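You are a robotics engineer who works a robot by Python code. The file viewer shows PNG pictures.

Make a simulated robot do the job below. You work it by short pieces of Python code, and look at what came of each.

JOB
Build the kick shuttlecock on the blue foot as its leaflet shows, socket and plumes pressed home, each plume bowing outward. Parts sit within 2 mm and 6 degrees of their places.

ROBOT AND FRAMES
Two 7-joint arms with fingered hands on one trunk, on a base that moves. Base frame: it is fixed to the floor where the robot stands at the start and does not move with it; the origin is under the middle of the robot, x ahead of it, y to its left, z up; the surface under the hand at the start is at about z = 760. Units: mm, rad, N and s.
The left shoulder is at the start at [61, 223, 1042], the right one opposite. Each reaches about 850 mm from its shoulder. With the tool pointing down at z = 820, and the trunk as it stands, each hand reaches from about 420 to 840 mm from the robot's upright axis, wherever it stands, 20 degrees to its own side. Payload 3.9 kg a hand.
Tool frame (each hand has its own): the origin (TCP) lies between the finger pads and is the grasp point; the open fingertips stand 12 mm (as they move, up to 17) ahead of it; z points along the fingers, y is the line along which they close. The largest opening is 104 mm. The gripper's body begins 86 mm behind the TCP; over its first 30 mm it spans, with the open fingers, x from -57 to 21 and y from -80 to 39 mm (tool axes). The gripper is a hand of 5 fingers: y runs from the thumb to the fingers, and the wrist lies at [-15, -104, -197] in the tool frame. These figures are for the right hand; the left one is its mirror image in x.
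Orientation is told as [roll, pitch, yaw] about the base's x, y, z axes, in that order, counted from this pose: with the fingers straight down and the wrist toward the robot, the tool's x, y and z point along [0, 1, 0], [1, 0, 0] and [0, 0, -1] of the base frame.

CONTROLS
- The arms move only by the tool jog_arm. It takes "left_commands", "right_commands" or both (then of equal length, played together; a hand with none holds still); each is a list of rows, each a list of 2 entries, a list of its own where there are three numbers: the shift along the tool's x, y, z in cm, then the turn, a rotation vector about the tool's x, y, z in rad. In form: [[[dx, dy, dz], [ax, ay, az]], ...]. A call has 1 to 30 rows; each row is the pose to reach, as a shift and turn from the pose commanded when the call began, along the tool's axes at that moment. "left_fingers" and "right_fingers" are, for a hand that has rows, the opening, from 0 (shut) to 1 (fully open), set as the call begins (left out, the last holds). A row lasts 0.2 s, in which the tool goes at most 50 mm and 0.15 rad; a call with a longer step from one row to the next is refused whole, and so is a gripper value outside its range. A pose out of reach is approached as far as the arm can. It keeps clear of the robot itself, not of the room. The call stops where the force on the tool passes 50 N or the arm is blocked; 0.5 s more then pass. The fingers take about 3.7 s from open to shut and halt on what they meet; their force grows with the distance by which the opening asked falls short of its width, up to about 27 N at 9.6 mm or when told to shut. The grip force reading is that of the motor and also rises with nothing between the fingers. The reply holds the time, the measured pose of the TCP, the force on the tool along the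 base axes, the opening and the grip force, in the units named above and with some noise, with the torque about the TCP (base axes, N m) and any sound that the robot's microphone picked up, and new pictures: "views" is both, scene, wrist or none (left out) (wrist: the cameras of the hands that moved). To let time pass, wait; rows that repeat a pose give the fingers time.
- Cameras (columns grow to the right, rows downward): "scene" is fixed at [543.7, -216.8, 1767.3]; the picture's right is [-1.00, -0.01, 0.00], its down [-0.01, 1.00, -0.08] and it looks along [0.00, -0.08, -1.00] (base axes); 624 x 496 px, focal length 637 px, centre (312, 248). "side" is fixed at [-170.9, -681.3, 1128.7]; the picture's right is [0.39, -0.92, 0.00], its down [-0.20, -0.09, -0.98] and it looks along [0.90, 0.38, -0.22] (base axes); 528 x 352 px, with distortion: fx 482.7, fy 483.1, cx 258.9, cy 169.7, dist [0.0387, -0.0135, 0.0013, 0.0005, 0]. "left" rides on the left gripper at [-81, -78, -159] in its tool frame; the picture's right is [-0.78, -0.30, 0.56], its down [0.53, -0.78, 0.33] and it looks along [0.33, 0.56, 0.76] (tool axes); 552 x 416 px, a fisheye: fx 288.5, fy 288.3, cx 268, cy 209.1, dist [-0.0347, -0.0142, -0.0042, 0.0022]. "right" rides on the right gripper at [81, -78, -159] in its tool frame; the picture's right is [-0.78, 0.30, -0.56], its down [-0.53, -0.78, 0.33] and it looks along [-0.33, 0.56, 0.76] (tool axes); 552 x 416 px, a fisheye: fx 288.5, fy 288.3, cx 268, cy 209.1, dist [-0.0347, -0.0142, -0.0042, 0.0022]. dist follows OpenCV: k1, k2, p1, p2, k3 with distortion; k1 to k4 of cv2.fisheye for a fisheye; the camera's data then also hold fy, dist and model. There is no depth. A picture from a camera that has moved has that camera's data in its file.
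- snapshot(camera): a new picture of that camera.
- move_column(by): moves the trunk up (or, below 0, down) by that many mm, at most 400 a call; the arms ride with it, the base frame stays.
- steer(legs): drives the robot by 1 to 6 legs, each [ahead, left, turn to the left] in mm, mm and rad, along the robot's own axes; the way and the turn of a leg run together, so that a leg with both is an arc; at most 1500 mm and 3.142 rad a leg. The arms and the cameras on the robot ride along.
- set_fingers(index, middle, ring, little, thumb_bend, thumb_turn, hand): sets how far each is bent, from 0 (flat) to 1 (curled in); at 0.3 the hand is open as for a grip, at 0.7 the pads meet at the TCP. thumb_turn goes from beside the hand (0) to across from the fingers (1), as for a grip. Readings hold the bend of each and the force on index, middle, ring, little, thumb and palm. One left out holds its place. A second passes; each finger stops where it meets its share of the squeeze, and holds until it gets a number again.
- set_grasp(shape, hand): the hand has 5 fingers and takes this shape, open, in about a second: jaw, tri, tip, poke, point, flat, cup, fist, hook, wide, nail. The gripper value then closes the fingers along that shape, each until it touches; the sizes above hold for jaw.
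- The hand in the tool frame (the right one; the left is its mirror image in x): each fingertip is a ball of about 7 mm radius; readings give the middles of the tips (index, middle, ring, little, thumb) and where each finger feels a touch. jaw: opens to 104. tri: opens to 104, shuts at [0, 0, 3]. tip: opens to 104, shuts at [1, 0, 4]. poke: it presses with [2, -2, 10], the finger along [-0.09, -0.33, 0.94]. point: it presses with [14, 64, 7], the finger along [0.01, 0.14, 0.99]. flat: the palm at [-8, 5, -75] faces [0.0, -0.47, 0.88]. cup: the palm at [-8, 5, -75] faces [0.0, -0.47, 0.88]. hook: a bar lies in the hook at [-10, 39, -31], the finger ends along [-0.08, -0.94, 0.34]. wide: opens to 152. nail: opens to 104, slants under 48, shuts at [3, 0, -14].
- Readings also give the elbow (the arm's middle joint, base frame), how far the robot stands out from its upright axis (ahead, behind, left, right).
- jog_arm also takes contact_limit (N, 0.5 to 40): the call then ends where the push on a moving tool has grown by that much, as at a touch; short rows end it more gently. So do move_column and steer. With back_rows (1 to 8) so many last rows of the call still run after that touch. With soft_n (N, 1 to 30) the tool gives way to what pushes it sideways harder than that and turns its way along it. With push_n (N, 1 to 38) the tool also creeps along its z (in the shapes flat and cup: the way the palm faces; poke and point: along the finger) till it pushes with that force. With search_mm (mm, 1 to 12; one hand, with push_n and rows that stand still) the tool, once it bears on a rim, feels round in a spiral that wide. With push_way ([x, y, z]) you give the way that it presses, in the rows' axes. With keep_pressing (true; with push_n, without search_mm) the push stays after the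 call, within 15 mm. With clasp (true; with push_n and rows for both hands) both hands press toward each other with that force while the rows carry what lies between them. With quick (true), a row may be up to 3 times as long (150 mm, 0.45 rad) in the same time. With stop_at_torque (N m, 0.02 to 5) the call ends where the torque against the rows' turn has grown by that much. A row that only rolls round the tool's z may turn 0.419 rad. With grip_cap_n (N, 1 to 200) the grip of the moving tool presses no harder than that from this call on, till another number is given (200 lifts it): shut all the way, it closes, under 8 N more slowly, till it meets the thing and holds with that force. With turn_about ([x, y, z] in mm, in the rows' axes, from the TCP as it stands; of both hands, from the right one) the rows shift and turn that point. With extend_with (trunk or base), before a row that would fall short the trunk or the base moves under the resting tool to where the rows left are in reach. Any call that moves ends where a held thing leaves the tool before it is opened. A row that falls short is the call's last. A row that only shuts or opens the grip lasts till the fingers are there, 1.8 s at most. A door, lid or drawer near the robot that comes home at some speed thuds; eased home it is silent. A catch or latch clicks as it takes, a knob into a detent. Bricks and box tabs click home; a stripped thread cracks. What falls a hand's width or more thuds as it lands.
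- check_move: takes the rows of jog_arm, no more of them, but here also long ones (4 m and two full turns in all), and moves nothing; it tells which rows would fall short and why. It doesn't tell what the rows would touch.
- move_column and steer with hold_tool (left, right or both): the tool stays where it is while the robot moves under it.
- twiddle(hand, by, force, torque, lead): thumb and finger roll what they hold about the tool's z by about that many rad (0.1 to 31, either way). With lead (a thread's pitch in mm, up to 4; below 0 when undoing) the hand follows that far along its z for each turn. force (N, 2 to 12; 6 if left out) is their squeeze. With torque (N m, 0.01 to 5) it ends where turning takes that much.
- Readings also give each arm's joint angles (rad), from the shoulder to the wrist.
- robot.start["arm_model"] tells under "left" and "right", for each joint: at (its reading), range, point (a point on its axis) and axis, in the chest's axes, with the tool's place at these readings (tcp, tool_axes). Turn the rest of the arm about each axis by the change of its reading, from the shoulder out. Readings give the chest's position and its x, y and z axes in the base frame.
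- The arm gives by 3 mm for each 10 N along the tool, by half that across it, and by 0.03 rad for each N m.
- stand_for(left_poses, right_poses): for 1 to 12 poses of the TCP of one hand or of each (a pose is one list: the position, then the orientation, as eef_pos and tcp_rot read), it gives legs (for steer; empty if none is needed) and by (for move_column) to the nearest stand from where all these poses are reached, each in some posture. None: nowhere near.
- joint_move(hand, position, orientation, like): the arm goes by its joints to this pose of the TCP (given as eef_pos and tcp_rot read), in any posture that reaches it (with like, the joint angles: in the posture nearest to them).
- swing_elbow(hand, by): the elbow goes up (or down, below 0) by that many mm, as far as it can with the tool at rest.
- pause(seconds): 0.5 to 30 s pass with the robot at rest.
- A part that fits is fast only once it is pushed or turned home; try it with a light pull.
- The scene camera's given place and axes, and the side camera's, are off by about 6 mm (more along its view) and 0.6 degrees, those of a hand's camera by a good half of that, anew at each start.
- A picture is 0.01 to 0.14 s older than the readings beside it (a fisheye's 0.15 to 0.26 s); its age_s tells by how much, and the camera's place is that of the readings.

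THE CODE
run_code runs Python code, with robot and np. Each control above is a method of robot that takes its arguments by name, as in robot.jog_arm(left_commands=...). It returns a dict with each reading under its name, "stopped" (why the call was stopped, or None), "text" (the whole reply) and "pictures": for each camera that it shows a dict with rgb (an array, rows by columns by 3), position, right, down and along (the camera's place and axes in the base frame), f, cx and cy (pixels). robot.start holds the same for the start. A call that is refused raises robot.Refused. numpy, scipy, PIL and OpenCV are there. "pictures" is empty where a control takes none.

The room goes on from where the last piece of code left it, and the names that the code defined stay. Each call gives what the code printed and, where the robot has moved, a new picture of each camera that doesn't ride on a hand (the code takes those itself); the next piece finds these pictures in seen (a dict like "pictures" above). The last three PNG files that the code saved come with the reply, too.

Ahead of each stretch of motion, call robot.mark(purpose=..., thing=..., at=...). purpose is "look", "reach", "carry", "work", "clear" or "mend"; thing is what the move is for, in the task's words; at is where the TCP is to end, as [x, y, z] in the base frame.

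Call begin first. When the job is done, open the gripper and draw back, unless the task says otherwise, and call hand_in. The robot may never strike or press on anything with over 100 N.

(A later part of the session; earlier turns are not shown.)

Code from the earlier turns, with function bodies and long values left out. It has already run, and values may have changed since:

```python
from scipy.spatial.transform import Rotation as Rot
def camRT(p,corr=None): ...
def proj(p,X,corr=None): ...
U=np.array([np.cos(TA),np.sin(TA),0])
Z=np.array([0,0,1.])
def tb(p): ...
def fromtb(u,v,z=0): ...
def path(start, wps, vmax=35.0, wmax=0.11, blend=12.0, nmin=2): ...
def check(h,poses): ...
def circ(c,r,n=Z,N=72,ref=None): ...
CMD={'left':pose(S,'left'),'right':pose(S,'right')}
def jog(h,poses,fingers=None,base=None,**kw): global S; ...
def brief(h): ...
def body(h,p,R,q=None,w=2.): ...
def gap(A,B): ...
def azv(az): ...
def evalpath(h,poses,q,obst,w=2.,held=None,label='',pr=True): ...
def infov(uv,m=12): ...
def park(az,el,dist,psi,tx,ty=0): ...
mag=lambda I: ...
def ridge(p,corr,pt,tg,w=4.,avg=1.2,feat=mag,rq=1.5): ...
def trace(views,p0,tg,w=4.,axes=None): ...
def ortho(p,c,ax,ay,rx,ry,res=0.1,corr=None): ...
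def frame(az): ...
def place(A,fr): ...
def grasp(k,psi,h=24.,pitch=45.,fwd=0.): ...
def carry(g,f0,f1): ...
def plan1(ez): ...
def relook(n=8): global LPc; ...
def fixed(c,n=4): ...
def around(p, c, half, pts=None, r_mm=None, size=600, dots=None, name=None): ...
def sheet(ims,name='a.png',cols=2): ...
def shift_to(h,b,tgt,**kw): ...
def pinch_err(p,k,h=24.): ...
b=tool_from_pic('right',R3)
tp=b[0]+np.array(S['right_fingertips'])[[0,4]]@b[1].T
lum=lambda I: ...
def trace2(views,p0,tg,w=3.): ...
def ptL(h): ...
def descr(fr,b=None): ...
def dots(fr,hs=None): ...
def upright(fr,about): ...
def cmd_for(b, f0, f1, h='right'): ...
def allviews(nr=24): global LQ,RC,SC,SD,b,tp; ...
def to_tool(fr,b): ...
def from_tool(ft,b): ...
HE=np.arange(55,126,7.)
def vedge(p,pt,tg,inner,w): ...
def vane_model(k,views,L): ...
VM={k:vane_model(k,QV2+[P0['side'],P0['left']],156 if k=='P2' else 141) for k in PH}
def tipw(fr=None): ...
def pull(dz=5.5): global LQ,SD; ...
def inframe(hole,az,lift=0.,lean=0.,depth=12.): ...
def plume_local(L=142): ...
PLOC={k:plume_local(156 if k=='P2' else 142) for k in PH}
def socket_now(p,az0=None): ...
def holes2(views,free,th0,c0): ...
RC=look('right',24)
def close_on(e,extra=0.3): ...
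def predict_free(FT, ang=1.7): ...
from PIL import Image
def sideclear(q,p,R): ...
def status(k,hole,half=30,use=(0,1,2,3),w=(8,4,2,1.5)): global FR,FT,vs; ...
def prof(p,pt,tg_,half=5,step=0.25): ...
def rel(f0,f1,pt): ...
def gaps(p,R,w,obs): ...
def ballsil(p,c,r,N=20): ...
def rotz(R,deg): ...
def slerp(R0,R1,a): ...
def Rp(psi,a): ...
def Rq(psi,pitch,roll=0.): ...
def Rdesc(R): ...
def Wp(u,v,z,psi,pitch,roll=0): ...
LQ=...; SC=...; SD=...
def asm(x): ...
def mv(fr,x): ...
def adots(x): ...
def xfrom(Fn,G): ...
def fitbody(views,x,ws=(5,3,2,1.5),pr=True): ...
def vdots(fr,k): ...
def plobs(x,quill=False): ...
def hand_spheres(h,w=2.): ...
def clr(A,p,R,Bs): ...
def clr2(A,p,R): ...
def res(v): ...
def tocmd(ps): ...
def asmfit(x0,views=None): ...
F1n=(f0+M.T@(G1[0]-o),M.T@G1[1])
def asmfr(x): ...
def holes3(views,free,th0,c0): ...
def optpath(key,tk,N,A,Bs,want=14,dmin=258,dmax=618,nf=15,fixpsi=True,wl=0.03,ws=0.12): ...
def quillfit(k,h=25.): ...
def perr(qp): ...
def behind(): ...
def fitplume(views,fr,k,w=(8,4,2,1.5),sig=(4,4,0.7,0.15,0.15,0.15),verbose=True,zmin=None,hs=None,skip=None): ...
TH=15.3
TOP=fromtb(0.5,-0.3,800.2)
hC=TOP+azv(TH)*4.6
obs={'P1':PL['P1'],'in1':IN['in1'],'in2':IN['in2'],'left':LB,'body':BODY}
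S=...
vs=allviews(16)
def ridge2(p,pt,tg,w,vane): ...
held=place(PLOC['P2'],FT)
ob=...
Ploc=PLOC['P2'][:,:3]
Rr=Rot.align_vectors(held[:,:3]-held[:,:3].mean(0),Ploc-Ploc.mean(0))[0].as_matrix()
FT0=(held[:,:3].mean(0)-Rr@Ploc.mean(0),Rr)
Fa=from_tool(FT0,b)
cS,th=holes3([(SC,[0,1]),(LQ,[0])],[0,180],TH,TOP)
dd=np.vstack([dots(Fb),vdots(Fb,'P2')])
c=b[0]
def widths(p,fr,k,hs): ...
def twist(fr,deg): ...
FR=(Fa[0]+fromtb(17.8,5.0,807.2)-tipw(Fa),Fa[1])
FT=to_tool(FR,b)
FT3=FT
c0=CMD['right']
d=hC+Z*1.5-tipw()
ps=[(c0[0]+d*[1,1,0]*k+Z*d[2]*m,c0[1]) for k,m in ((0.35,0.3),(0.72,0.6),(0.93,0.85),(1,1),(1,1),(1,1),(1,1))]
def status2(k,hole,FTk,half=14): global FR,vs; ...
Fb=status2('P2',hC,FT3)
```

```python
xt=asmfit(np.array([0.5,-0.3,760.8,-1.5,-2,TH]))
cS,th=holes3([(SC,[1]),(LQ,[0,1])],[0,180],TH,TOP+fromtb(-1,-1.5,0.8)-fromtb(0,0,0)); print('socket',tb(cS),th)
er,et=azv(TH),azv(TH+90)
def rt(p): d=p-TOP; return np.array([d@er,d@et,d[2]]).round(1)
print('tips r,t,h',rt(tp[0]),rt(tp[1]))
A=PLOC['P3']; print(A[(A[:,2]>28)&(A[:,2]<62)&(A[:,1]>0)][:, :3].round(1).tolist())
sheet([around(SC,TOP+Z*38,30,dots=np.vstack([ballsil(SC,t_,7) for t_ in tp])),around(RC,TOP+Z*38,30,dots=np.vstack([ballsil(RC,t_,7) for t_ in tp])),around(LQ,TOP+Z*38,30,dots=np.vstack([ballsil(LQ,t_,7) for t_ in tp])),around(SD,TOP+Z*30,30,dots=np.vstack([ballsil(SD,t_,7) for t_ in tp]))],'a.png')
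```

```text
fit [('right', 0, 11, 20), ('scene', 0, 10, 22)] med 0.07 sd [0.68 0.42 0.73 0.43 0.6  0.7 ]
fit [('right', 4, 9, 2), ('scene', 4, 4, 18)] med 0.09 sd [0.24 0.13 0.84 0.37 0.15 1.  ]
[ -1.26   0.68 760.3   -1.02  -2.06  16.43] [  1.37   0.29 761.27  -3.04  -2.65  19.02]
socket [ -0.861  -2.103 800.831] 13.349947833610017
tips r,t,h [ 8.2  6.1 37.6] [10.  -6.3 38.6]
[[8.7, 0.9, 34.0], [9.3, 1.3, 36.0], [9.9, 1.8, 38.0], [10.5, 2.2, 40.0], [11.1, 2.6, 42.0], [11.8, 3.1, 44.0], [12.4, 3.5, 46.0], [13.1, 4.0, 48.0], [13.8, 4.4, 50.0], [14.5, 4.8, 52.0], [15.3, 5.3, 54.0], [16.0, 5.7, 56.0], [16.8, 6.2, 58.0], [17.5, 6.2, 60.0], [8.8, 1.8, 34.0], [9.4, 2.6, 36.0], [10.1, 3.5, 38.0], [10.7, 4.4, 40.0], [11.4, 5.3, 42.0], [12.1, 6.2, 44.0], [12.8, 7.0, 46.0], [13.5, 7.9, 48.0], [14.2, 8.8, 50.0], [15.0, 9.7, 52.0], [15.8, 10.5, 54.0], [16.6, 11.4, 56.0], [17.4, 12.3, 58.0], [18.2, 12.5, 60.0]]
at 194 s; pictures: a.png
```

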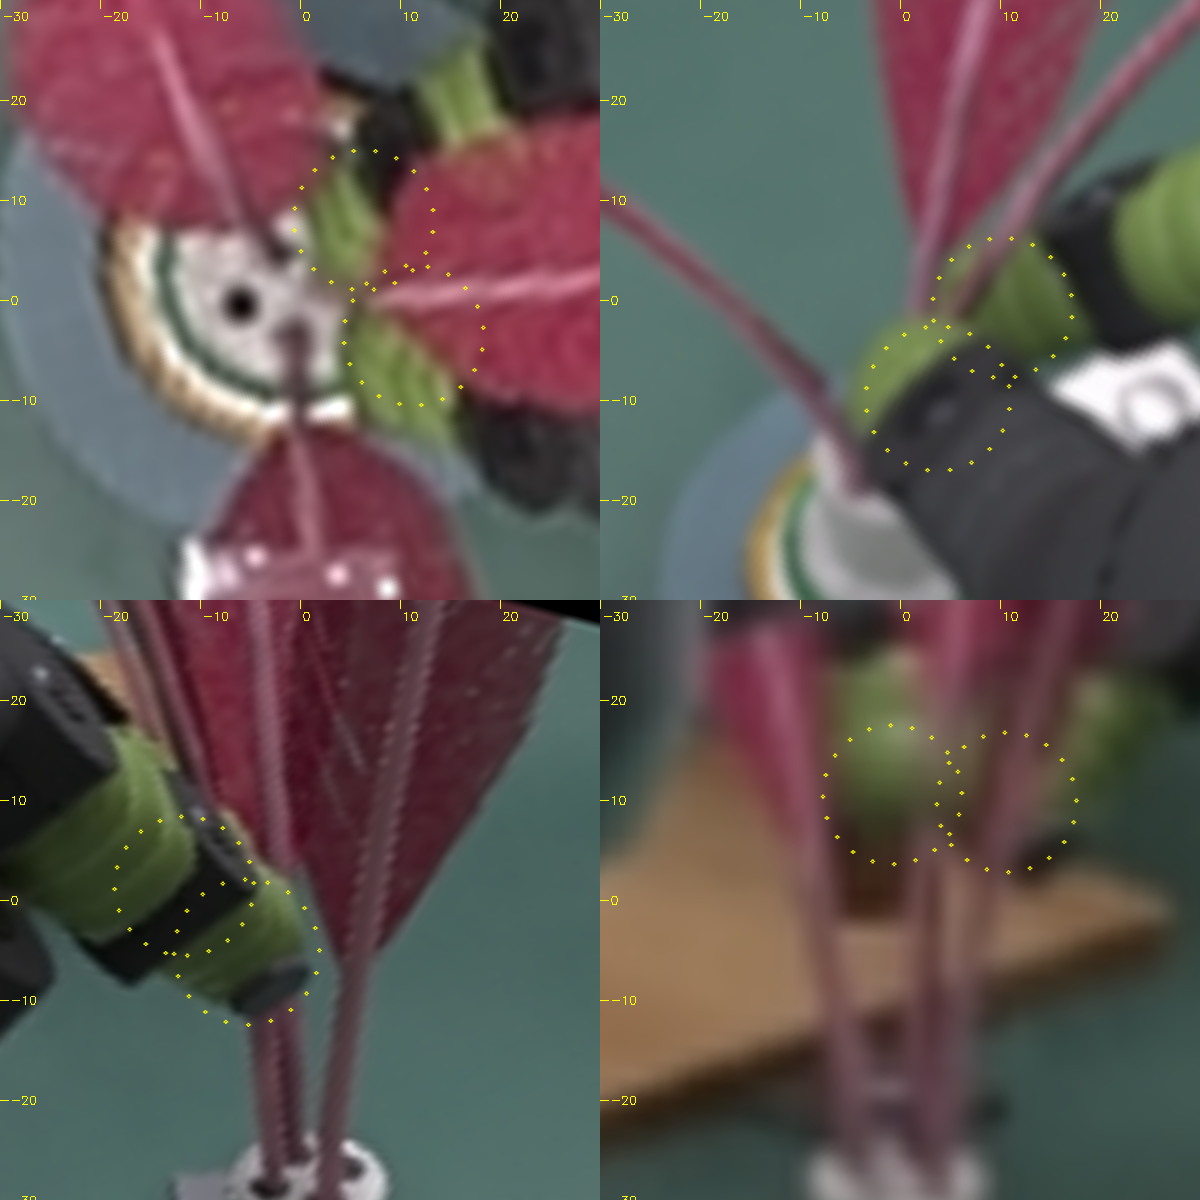

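```python
def leanframe(tip,az,lean):
    f=inframe(tip,az,12,lean); return f[0]+tip-tipw(f),f[1]
tg=cmd_for(b,FR,leanframe(hC+Z*1.5+U*0.3,TH,6)); descr(leanframe(hC+Z*1.5+U*0.3,TH,6))
ps=path(CMD['right'],[tg],3,0.03,0); ps+=[tg]*3
evalpath('right',ps,np.array(S['right_joint angles']),{k:obs[k] for k in ('P1','left')},w=2)
if check('right',ps):
    jog('right',ps); brief('right'); behind()
    Fb=status2('P2',hC,FT3)
    xt=asmfit(np.array([0.5,-0.3,760.,0,0,TH]))
    cS,th=holes3([(SC,[1]),(LQ,[0,1])],[0,180],TH,TOP); print('socket',tb(cS),th)
```

```text
pin tip [  5.24   0.91 801.7 ] lean u,v deg [5.8 1.6] bow az 15.3 
 9 ik True margin 0.07 j 6 elbow [ -68. -197.  990.] {'P1': (10.6, 'forearm', 8), 'left': (35.4, 'palm', 5)}
every row is in reach
t 196.3 stop: None | pos [548.4, -283.7, 842.7] rot [0.876, 0.015, 1.505] err [-0.  -0.6  0.2] [ 0. -3.  5.] F [0.3, -0.3, -0.6] w 0.0 g 3.2 ff [3.5, 0.0, 0.0, 0.1, 3.8, 0.0] elbow [404.9, -458.6, 1003.3]
   q [1.637, 0.19, -1.641, 0.469, 2.534, -1.876, -0.827] tips [[0.6, 5.5, 5.6], [-8.8, -3.2, -53.5], [1.0, -7.0, 2.9]] {'left_mean force': [0.14, -0.12, -0.05], 'right_mean force': [-0.02, 0.7, -0.17], 'right_touch': [[3.5, 2.1, 5.0], None, None, None, [3.3, -1.8, 4.9]]}
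behind by touch -2.6
pnp 92 med 0.11 [ 0.362 -2.823  1.759] [-6.408  3.079  0.986]
tool by picture [ 548.162 -280.493  840.869] [0.872 0.019 1.504]
pnp 148 med 0.12 [-2.186  0.602  1.743] [-2.376  7.063 -1.379]
carried: pin tip [  6.43   0.94 801.73] lean u,v deg [5.5 1.5] bow az 15.8 | in tool: grip [ 1.39 -1.29  6.75] tip [-21.78  -0.83  34.97]
fit [('right', 0, 14, 0), ('left', 4, 4, 0), ('scene', 8, 12, 22)] med 0.13 sd [0.19 0.14 0.72 1.02 0.18 3.01]
pin tip [  6.49  -0.56 802.06] lean u,v deg [5.4 2.6] bow az 19.1 | in tool: grip [ 1.75 -1.89  6.72] tip [-21.36  -2.31  34.99]
hole [  4.94   0.91 800.2 ]
{'P1': (20.7, 'forearm'), 'in1': (5.3, 'index'), 'in2': (5.2, 'thumb'), 'left': (34.3, 'palm')}
fit [('right', 0, 12, 22), ('scene', 2, 11, 22)] med 0.09 sd [0.43 0.23 0.61 0.3  0.41 0.6 ]
fit [('right', 4, 7, 0), ('scene', 4, 6, 18)] med 0.09 sd [0.38 0.15 1.52 1.2  0.28 3.35]
[  0.4   -0.19 760.12   0.13   0.27  16.31] [  0.95   0.11 761.66  -0.77  -0.42  17.85]
socket [  0.523  -0.394 800.288] 13.338649689123024
at 196 s; pictures: scene, side, a.png
```

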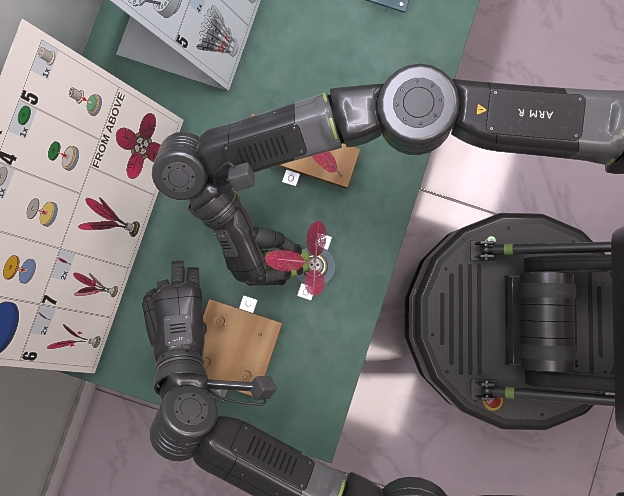

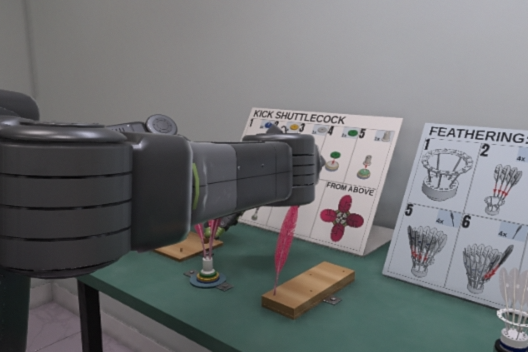

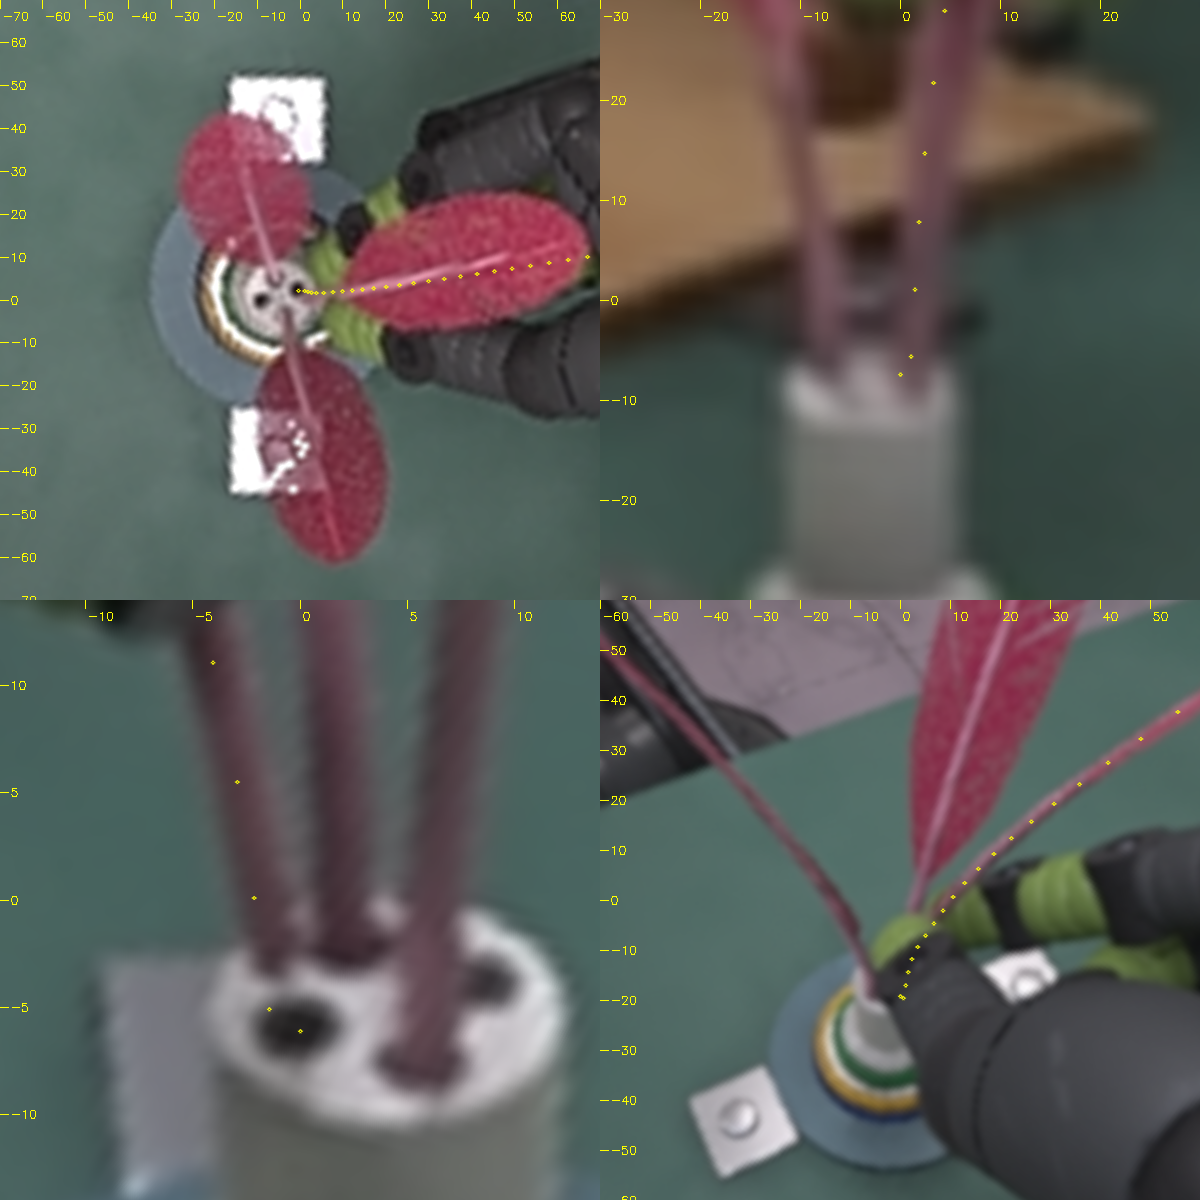

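```python
dd=np.vstack([Fb[0]+ptL(np.arange(-12,20,4))@Fb[1].T,[hC]])
sheet([around(SC,hC+Z*2,12),around(SC,hC+Z*2,12,dots=dd),around(LQ,hC+Z*5,10,dots=dd),around(SD,hC+Z*10,20,dots=dd)],'a.png')
for p,hs in ((LQ,np.arange(40,90,6)),(RC,np.arange(40,150,8))):
    w_=widths(p,Fb,'P2',hs); print(p['cam']); print(w_[:2])
    for dg in (-8,-4,0,4): print(dg,widths(p,twist(Fb,dg),'P2',hs)[2])
```

```text
left
[[40.  46.  52.  58.  64.  70.  76.  82.  88. ]
 [ nan  nan  nan  1.3  2.2  2.3  2.1  2.5  nan]]
-8 [ 0.4  0.4  0.2  0.2 -0.1 -0.2 -0.4 -0.6 -0.6]
-4 [0.8 1.3 1.4 1.8 1.5 1.5 1.4 1.2 1.2]
0 [1.3 2.1 2.7 3.3 3.2 3.1 3.1 3.  3.1]
4 [1.7 3.  3.9 4.8 4.8 4.8 4.9 4.8 4.9]
right
[[ 40.   48.   56.   64.   72.   80.   88.   96.  104.  112.  120.  128.  136.  144. ]
 [  nan   nan   nan   nan   2.1   2.3   2.2   2.1   2.1   2.1   1.9   1.8   nan   nan]]
-8 [2.1 3.9 4.3 3.7 2.9 2.7 2.4 2.1 1.7 1.7 1.2 1.1 1.1 0.9]
-4 [ 1.7  2.9  2.8  2.1  1.2  0.9  0.6  0.3 -0.1 -0.1 -0.4 -0.3 -0.3 -0.5]
0 [ 1.3  2.   1.4  0.4 -0.6 -0.9 -1.3 -1.6 -1.9 -1.9 -1.9 -1.7 -1.7 -1.8]
4 [ 0.8  1.  -0.1 -1.2 -2.3 -2.7 -3.1 -3.4 -3.6 -3.6 -3.4 -3.1 -3.1 -3.2]
at 196 s; pictures: a.png
```

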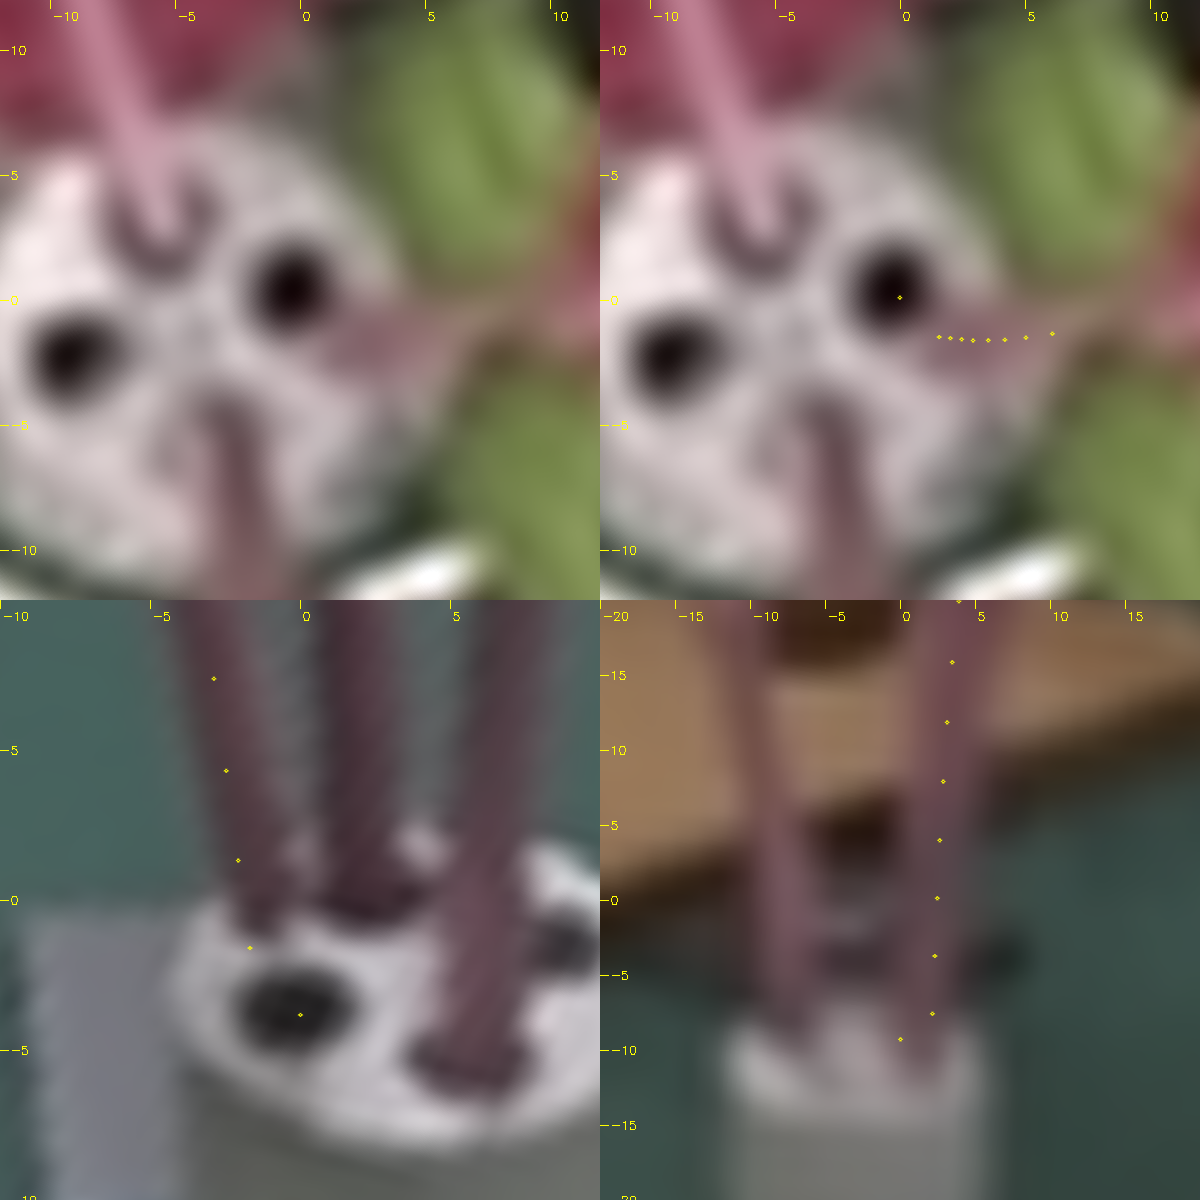

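```python
TH=14.7; hC=TOP+azv(TH)*4.6
Fc=twist(Fb,-1.5); FR=(Fc[0]+fromtb(5.95,-1.1,802.1)-tipw(Fc),Fc[1]); descr(FR,b); FT3=to_tool(FR,b)
tg=cmd_for(b,FR,leanframe(hC+Z*0.9,TH,5.5))
ps=path(CMD['right'],[tg],1.5,0.025,0); ps+=[tg]*3
jog('right',ps); brief('right'); behind()
def zoom(hole,fr):
    dd=np.vstack([fr[0]+ptL(np.arange(-12,20,4))@fr[1].T,[hole]])
    sheet([around(SC,hole+Z*2,12),around(SC,hole+Z*2,12,dots=dd),around(LQ,hole+Z*5,10,dots=dd),around(SD,hole+Z*10,20,dots=dd)],'b.png')
Fb=status2('P2',hC,FT3); zoom(hC,FR)
```

```text
pin tip [  5.95  -1.1  802.1 ] lean u,v deg [5.3 3. ] bow az 17.7 | in tool: grip [ 2.2  -2.12  7.21] tip [-20.92  -2.7   35.47]
t 198.1 stop: None | pos [549.2, -281.4, 841.5] rot [0.871, -0.008, 1.449] err [ 1.4  1.1 -0.2] [ 1. -1.  3.] F [-1.5, 0.4, 0.3] w 0.0 g 3.1 ff [3.6, 0.0, 0.0, 0.0, 3.7, 0.1] elbow [398.4, -481.7, 1000.2]
   q [1.63, 0.269, -1.616, 0.6, 2.546, -1.78, -0.775] tips [[0.6, 5.5, 5.6], [-8.8, -3.2, -53.5], [1.0, -7.0, 2.9]] {'left_mean force': [0.45, -0.1, 0.06], 'right_mean force': [0.22, -0.16, 0.02], 'right_touch': [[2.6, 2.0, 4.9], None, None, None, [2.9, -2.1, 4.7]]}
behind by touch -2.0
pnp 89 med 0.12 [-0.054 -2.084  3.162] [-5.272  2.547  1.733]
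tool by picture [ 547.527 -280.318  839.482] [ 0.867 -0.003  1.448]
pnp 150 med 0.13 [-2.198  0.61   1.894] [-3.287  8.    -0.972]
carried: pin tip [  4.98   0.48 800.57] lean u,v deg [5.4 1.4] bow az 14.6 | in tool: grip [ 2.2  -2.12  7.21] tip [-20.92  -2.7   35.47]
fit [('right', 0, 14, 0), ('left', 0, 8, 0), ('scene', 8, 12, 22)] med 0.12 sd [0.23 0.16 0.47 0.85 0.21 2.46]
pin tip [  5.4    1.76 800.54] lean u,v deg [5.5 0.9] bow az 14.6 | in tool: grip [ 1.74 -1.24  6.72] tip [-21.36  -1.52  35.01]
hole [  4.95   0.87 800.2 ]
{'P1': (19.6, 'forearm'), 'in1': (5.2, 'index'), 'in2': (4.9, 'thumb'), 'left': (38.5, 'palm')}
at 198 s; pictures: scene, side, a.png, b.png
```

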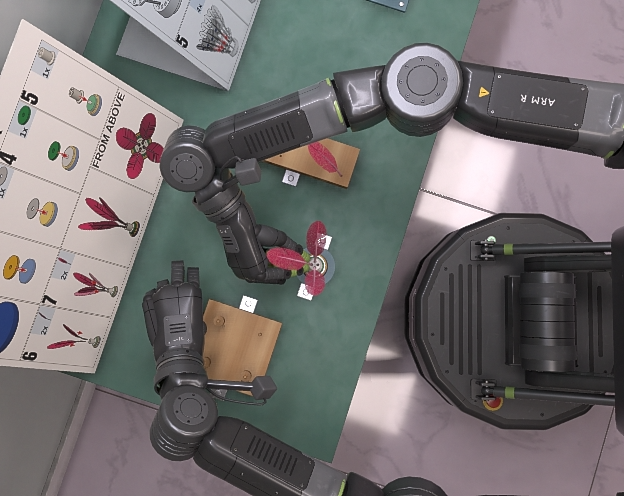

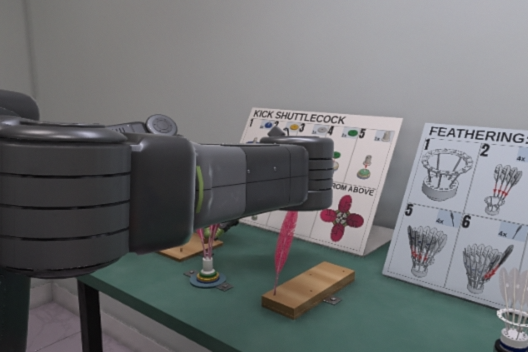

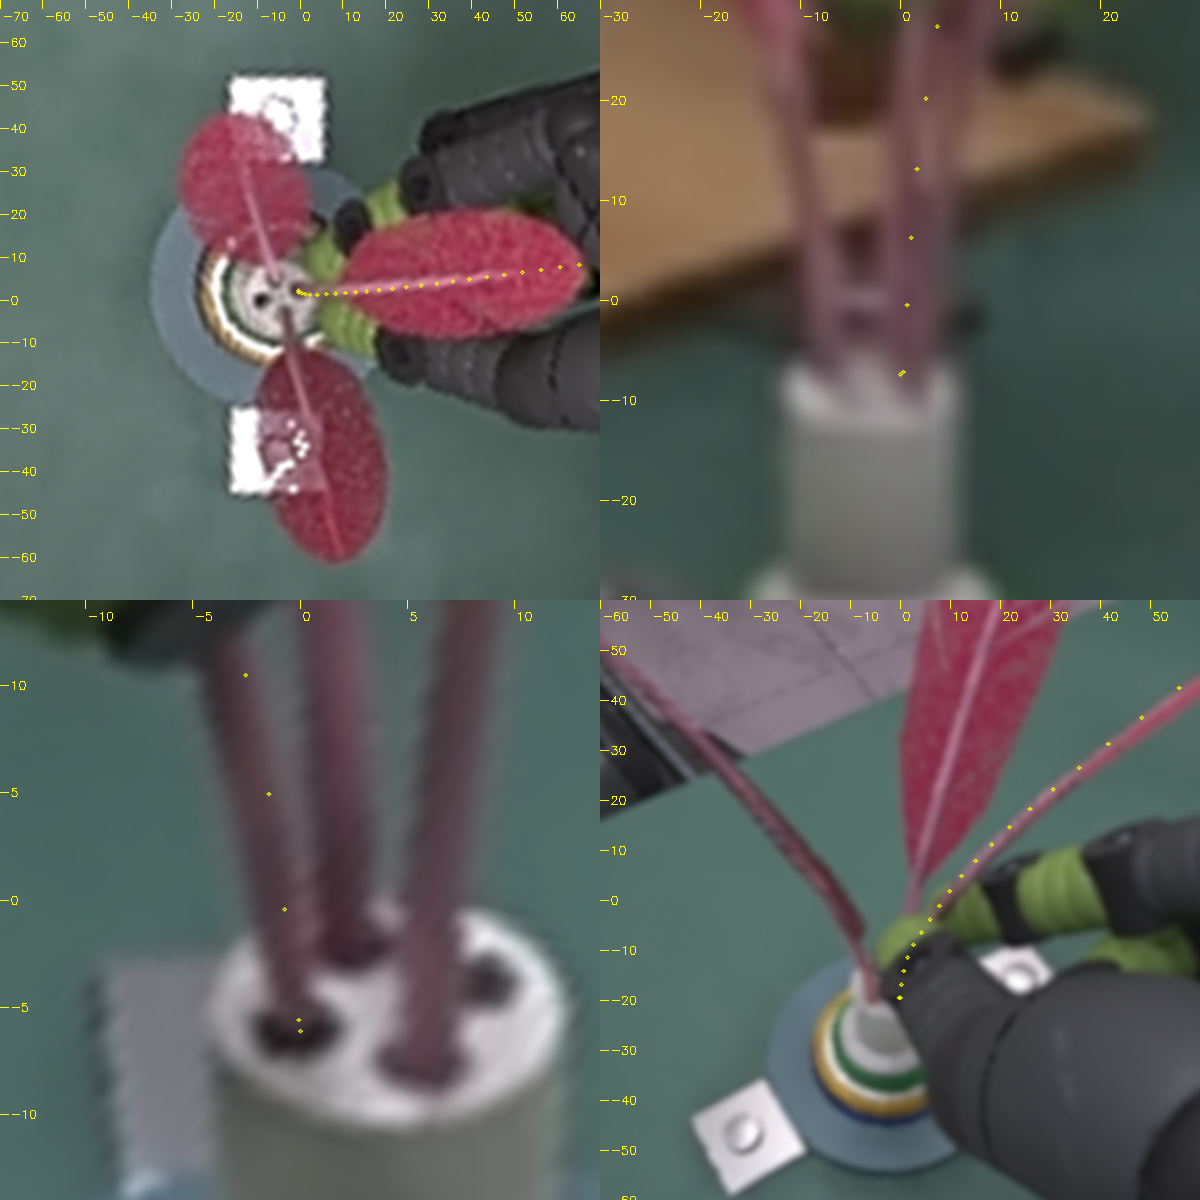

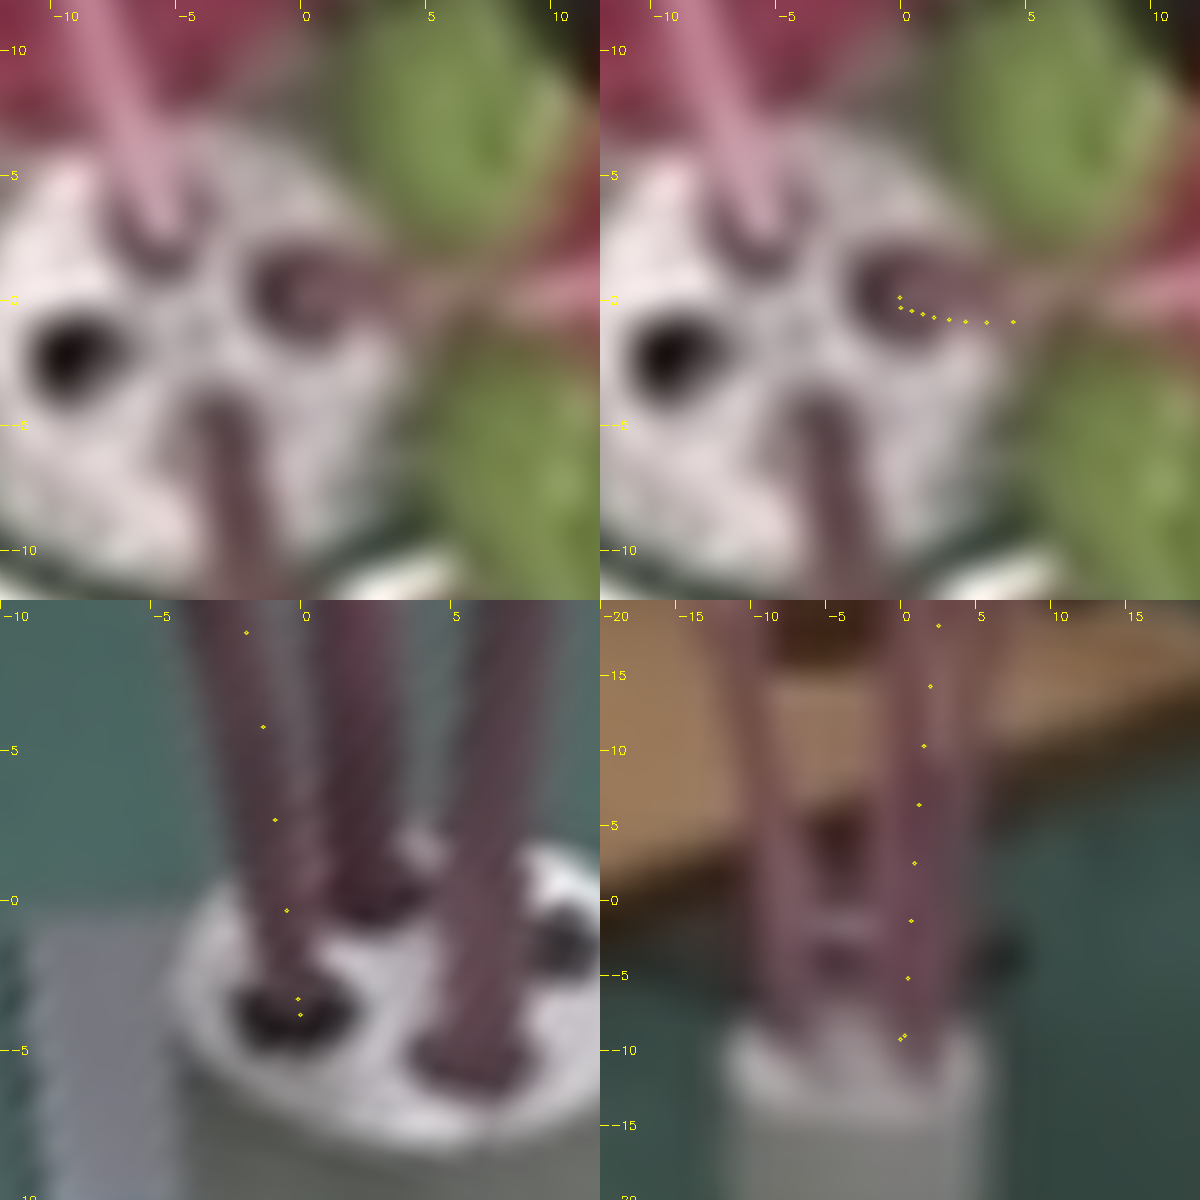

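```python
FR=(Fb[0]+fromtb(5.2,1.3,801.2)-tipw(Fb),Fb[1]); FT3=to_tool(FR,b)
def depthframe(hole,az,dep,lean): return leanframe(hole-Z*dep-azv(az)*dep*np.tan(np.radians(lean))*0.5,az,lean)
ps=[cmd_for(b,FR,depthframe(hC,TH,dp,ln)) for dp,ln in ((0.8,5.5),(2.5,5.3),(4.5,4.7),(6.5,3.8),(8.2,2.8),(9.5,2),(9.5,2),(9.5,2))]
q=evalpath('right',ps,np.array(S['right_joint angles']),{k:obs[k] for k in ('P1','left')},w=2)
if check('right',ps):
    jog('right',ps,contact_limit=2); brief('right'); behind()
    Fb=status2('P2',hC,FT3,20)
    xt=asmfit(np.array([0.5,-0.3,760.,0,0,TH]))
    cS,th=holes3([(SC,[1]),(LQ,[1])],[0,180],TH,TOP); print('hole D',tb(cS+azv(th+180)*4.6),tb(TOP+azv(TH+180)*4.6))
```

```text
8 ik True margin 0.2 j 6 elbow [ -63. -244.  982.] {'P1': (7.5, 'forearm', 7), 'left': (39.5, 'palm', 0)}
every row is in reach
t 199.9 stop: None | pos [543.7, -281.1, 832.9] rot [0.809, -0.001, 1.452] err [-1.2  1.3  1. ] [-2.  1.  3.] F [-0.9, -0.2, 0.5] w 0.0 g 2.9 ff [3.6, 0.1, 0.0, 0.0, 3.6, 0.0] elbow [398.7, -501.1, 1003.6]
   q [1.632, 0.328, -1.614, 0.728, 2.51, -1.693, -0.775] tips [[0.6, 5.5, 5.6], [-8.8, -3.2, -53.5], [1.0, -7.0, 2.9]] {'left_mean force': [0.24, -0.3, -0.06], 'right_mean force': [0.35, -0.02, 0.14], 'right_touch': [[3.4, 2.2, 5.3], None, None, None, [3.2, -0.7, 4.9]]}
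behind by touch -2.6
pnp 91 med 0.08 [-0.355 -2.637  3.097] [-6.736  3.055 -0.417]
tool by picture [ 543.27  -280.021  830.38 ] [0.807 0.004 1.45 ]
pnp 149 med 0.12 [-1.867  0.537  1.531] [-2.     5.841 -1.117]
carried: pin tip [  3.41   0.44 791.39] lean u,v deg [2.1 0.7] bow az 14.7 | in tool: grip [ 2.42 -1.65  6.51] tip [-20.67  -1.93  34.79]
fit [('right', 0, 9, 0), ('scene', 0, 11, 22)] med 0.1 sd [0.25 0.37 0.48 1.16 0.18 2.97]
pin tip [  4.93   0.95 791.36] lean u,v deg [0.4 0.1] bow az 15.6 | in tool: grip [ 2.15 -1.55  6.09] tip [-21.79  -1.71  33.66]
hole [  4.95   0.87 800.2 ]
{'P1': (21.3, 'forearm'), 'in1': (2.4, 'index'), 'in2': (2.6, 'thumb'), 'left': (43.9, 'palm')}
fit [('right', 0, 11, 21), ('scene', 3, 11, 22)] med 0.06 sd [0.55 0.3  0.59 0.35 0.55 0.65]
fit [('right', 0, 2, 0), ('scene', 0, 5, 17)] med 0.08 sd [0.6  0.4  1.11 1.75 0.99 4.03]
[  0.26  -0.45 759.99   0.23   0.34  16.48] [  1.13   7.   760.64  -2.25  -4.05  24.96]
hole D [ -4.013  -1.475 800.283] [ -3.949  -1.467 800.2  ]
at 200 s; pictures: scene, side, a.png
```

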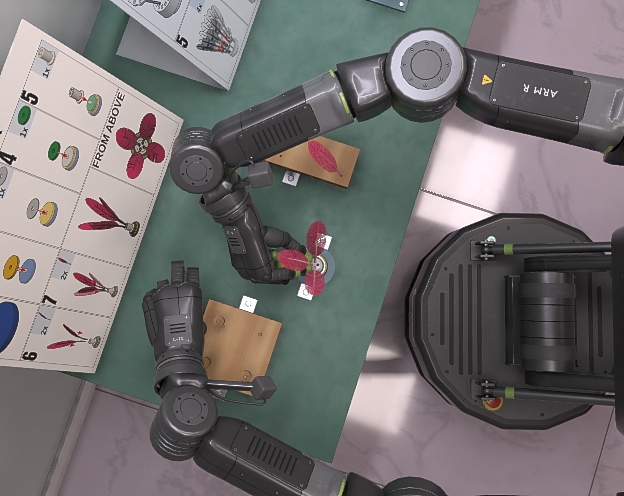

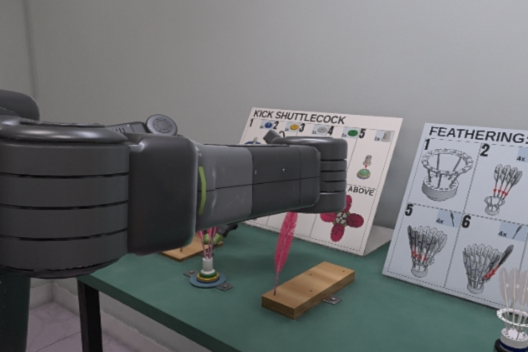

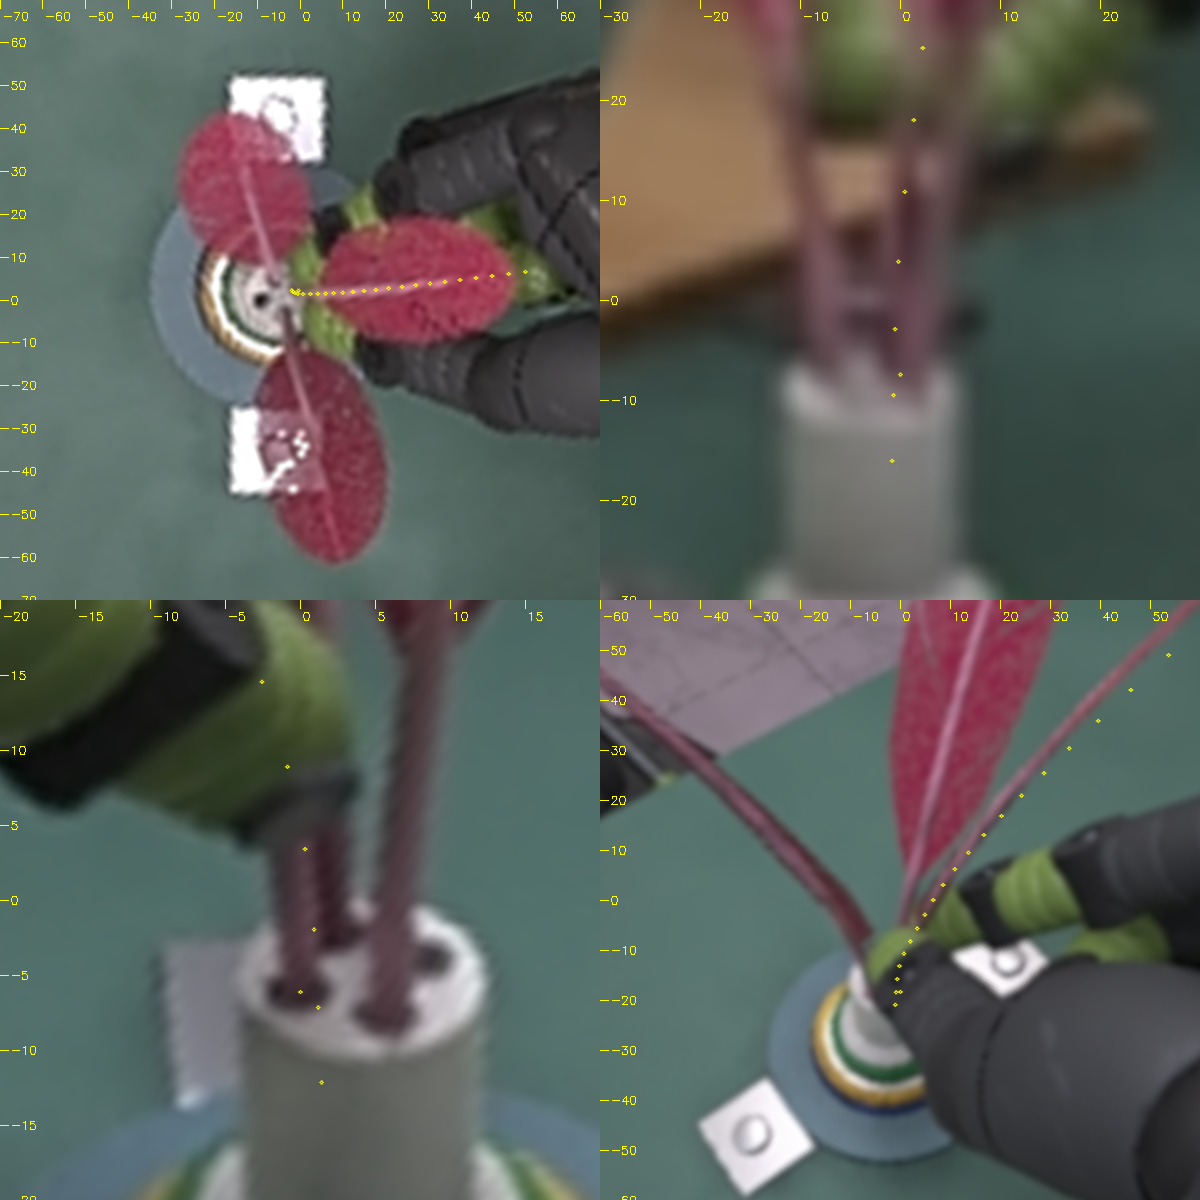

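```python
FT3=to_tool(Fb,b); b_free=b; c_free=CMD['right']
robot.mark(purpose='work',thing='third plume (press home)',at=[float(x) for x in (b[0]-Z*5).round()])
c0=CMD['right']
ps=[(c0[0]-Z*k,c0[1]) for k in (1.6,3.2,4.6,5.8,6.8,6.8,6.8)]
jog('right',ps,contact_limit=3.5); brief('right'); print([l for l in S['text'].split('\n') if 'heard' in l]); behind()
Fb=status2('P2',hC,FT3,20)
```

```text
t 201.9 stop: stopped in row 7 (right hand): the force on the tool changed by as much as was asked; the commanded pose now lies on the row's line, as far along as the tool got | pos [545.6, -282.0, 826.4] rot [0.812, 0.0, 1.449] err [0. 0. 0.] [0. 0. 0.] F [0.5, 0.7, 0.0] w 0.0 g 6.0 ff [0.1, 0.0, 0.1, 0.1, 0.1, 0.1] elbow [397.8, -499.6, 999.5]
   q [1.62, 0.319, -1.613, 0.71, 2.503, -1.695, -0.785] tips [[2.2, 4.9, 3.6], [-8.6, -2.9, -57.7], [-0.2, -5.5, 3.1]] {'left_mean force': [-0.11, 0.6, 0.42], 'right_mean force': [1.38, -0.15, 2.43], 'heard': 'snap', 'stopped in row 7 (right hand)': "the force on the tool changed by as much as was asked; the commanded pose now lies on the row's line, as far along as the tool got"}
['heard: snap']
Traceback (most recent call last):
  File "code157", line 5, in <module>
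    jog('right',ps,contact_limit=3.5); brief('right'); print([l for l in S['text'].split('\n') if 'heard' in l]); behind()
                                                                                                                  ~~~~~~^^
  File "code143", line 5, in behind
    t=np.array([S['right_touch'][0],S['right_touch'][4]],float).mean(0); m=np.array(S['right_fingertips'])[[0,4]].mean(0); print('behind by touch',((m-t)@[.88,0,.47]).round(1))
                ~^^^^^^^^^^^^^^^
KeyError: 'right_touch'
at 202 s; pictures: scene, side
```

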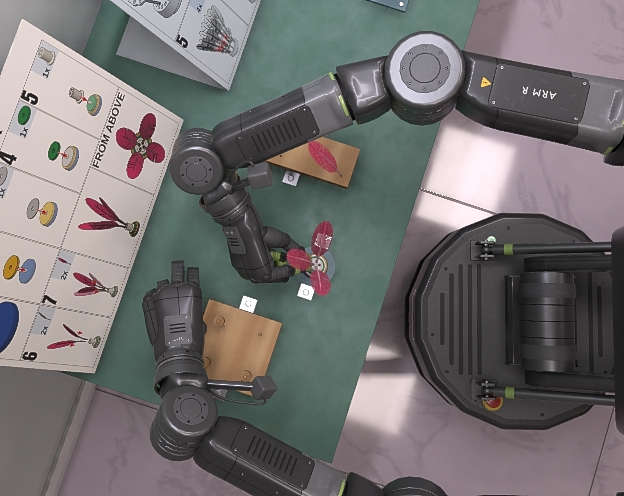

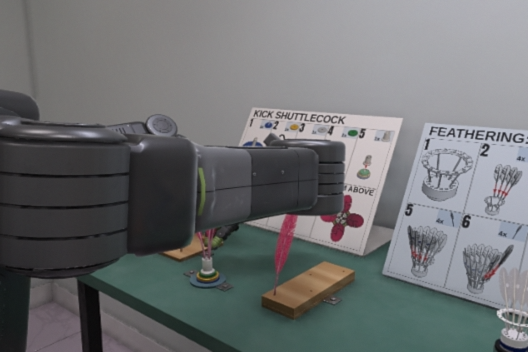

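```python
S=robot.pause(seconds=0.5); brief('right')
vs=allviews(); print('tips',rt(tp[0]),rt(tp[1]))
x0_=np.array([0.5,-0.3,761,-3,-2,TH+2])
G1=fitplume([RC,SC],mv(F1n,x0_),'P4',w=(20,14,10,6,4,2,1.5),zmin=804,sig=(3,3,1,.2,.2,.2)); xt=xfrom(F1n,G1); print(xt)
F3n=carry(inframe(hC,TH),asm(np.array([0.5,-0.3,760,0,0,16.3])),asm(np.array([-0.3,-0.6,760,0,0,8.])))
G3=fitplume([RC,LQ,SC],mv(F3n,xt),'P2',w=(10,6,4,2,1.5),zmin=804,sig=(1,1,1,.1,.1,.1)); descr(G3,b); descr(mv(F3n,xt),b)
dd=np.vstack([adots(xt),dots(mv(F3n,xt))])
sheet([around(SC,TOP+Z*40,70,dots=dd),around(RC,TOP+Z*40,70,dots=dd),around(LQ,TOP-Z*5,50),around(SD,TOP-Z*5,50)],'a.png')
```

```text
t 204.6 stop: None | pos [545.8, -281.7, 826.6] rot [0.812, 0.0, 1.449] err [0.2 0.3 0.2] [0. 0. 0.] F [0.5, -0.7, -0.2] w 0.0 g 2.4 ff [0.2, 0.1, 0.0, 0.0, 0.0, 0.1] elbow [396.3, -500.6, 997.4]
   q [1.62, 0.318, -1.613, 0.709, 2.503, -1.696, -0.787] tips [[1.6, 3.6, 4.7], [-9.0, -4.0, -47.9], [-0.3, -9.1, 2.8]] {'left_mean force': [0.2, 0.33, -0.2], 'right_mean force': [-0.02, -0.15, -0.03]}
pnp 93 med 0.09 [ 0.706 -3.58   3.214] [-8.321 -0.278  1.425]
tool by picture [ 544.557 -279.911  825.106] [0.808 0.007 1.451]
pnp 152 med 0.08 [-1.919  0.834  1.607] [-1.813  6.008 -1.268]
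tips [11.   5.2 22.8] [12.7 -7.6 22.8]
fit [('right', 4, 11, 18), ('scene', 0, 11, 22)] med 0.1 sd [0.55 0.44 0.84 0.44 0.54 0.67]
[ -4.725   3.837 759.901  -0.704  -2.804  17.113]
fit [('right', 3, 2, 2), ('left', 3, 2, 0), ('scene', 3, 5, 17)] med 0.19 sd [0.23 0.21 0.91 0.75 0.4  1.98]
pin tip [ -3.42   6.29 787.98] lean u,v deg [-0.4 -6.5] bow az 18.8 | in tool: grip [10.22  1.06 11.92] tip [-14.58   4.89  38.44]
pin tip [ -0.64   3.69 788.18] lean u,v deg [-0.7 -2.8] bow az 15.5 | in tool: grip [8.72 0.18 9.87] tip [-16.01   1.82  36.68]
at 211 s; pictures: scene, side, a.png
```

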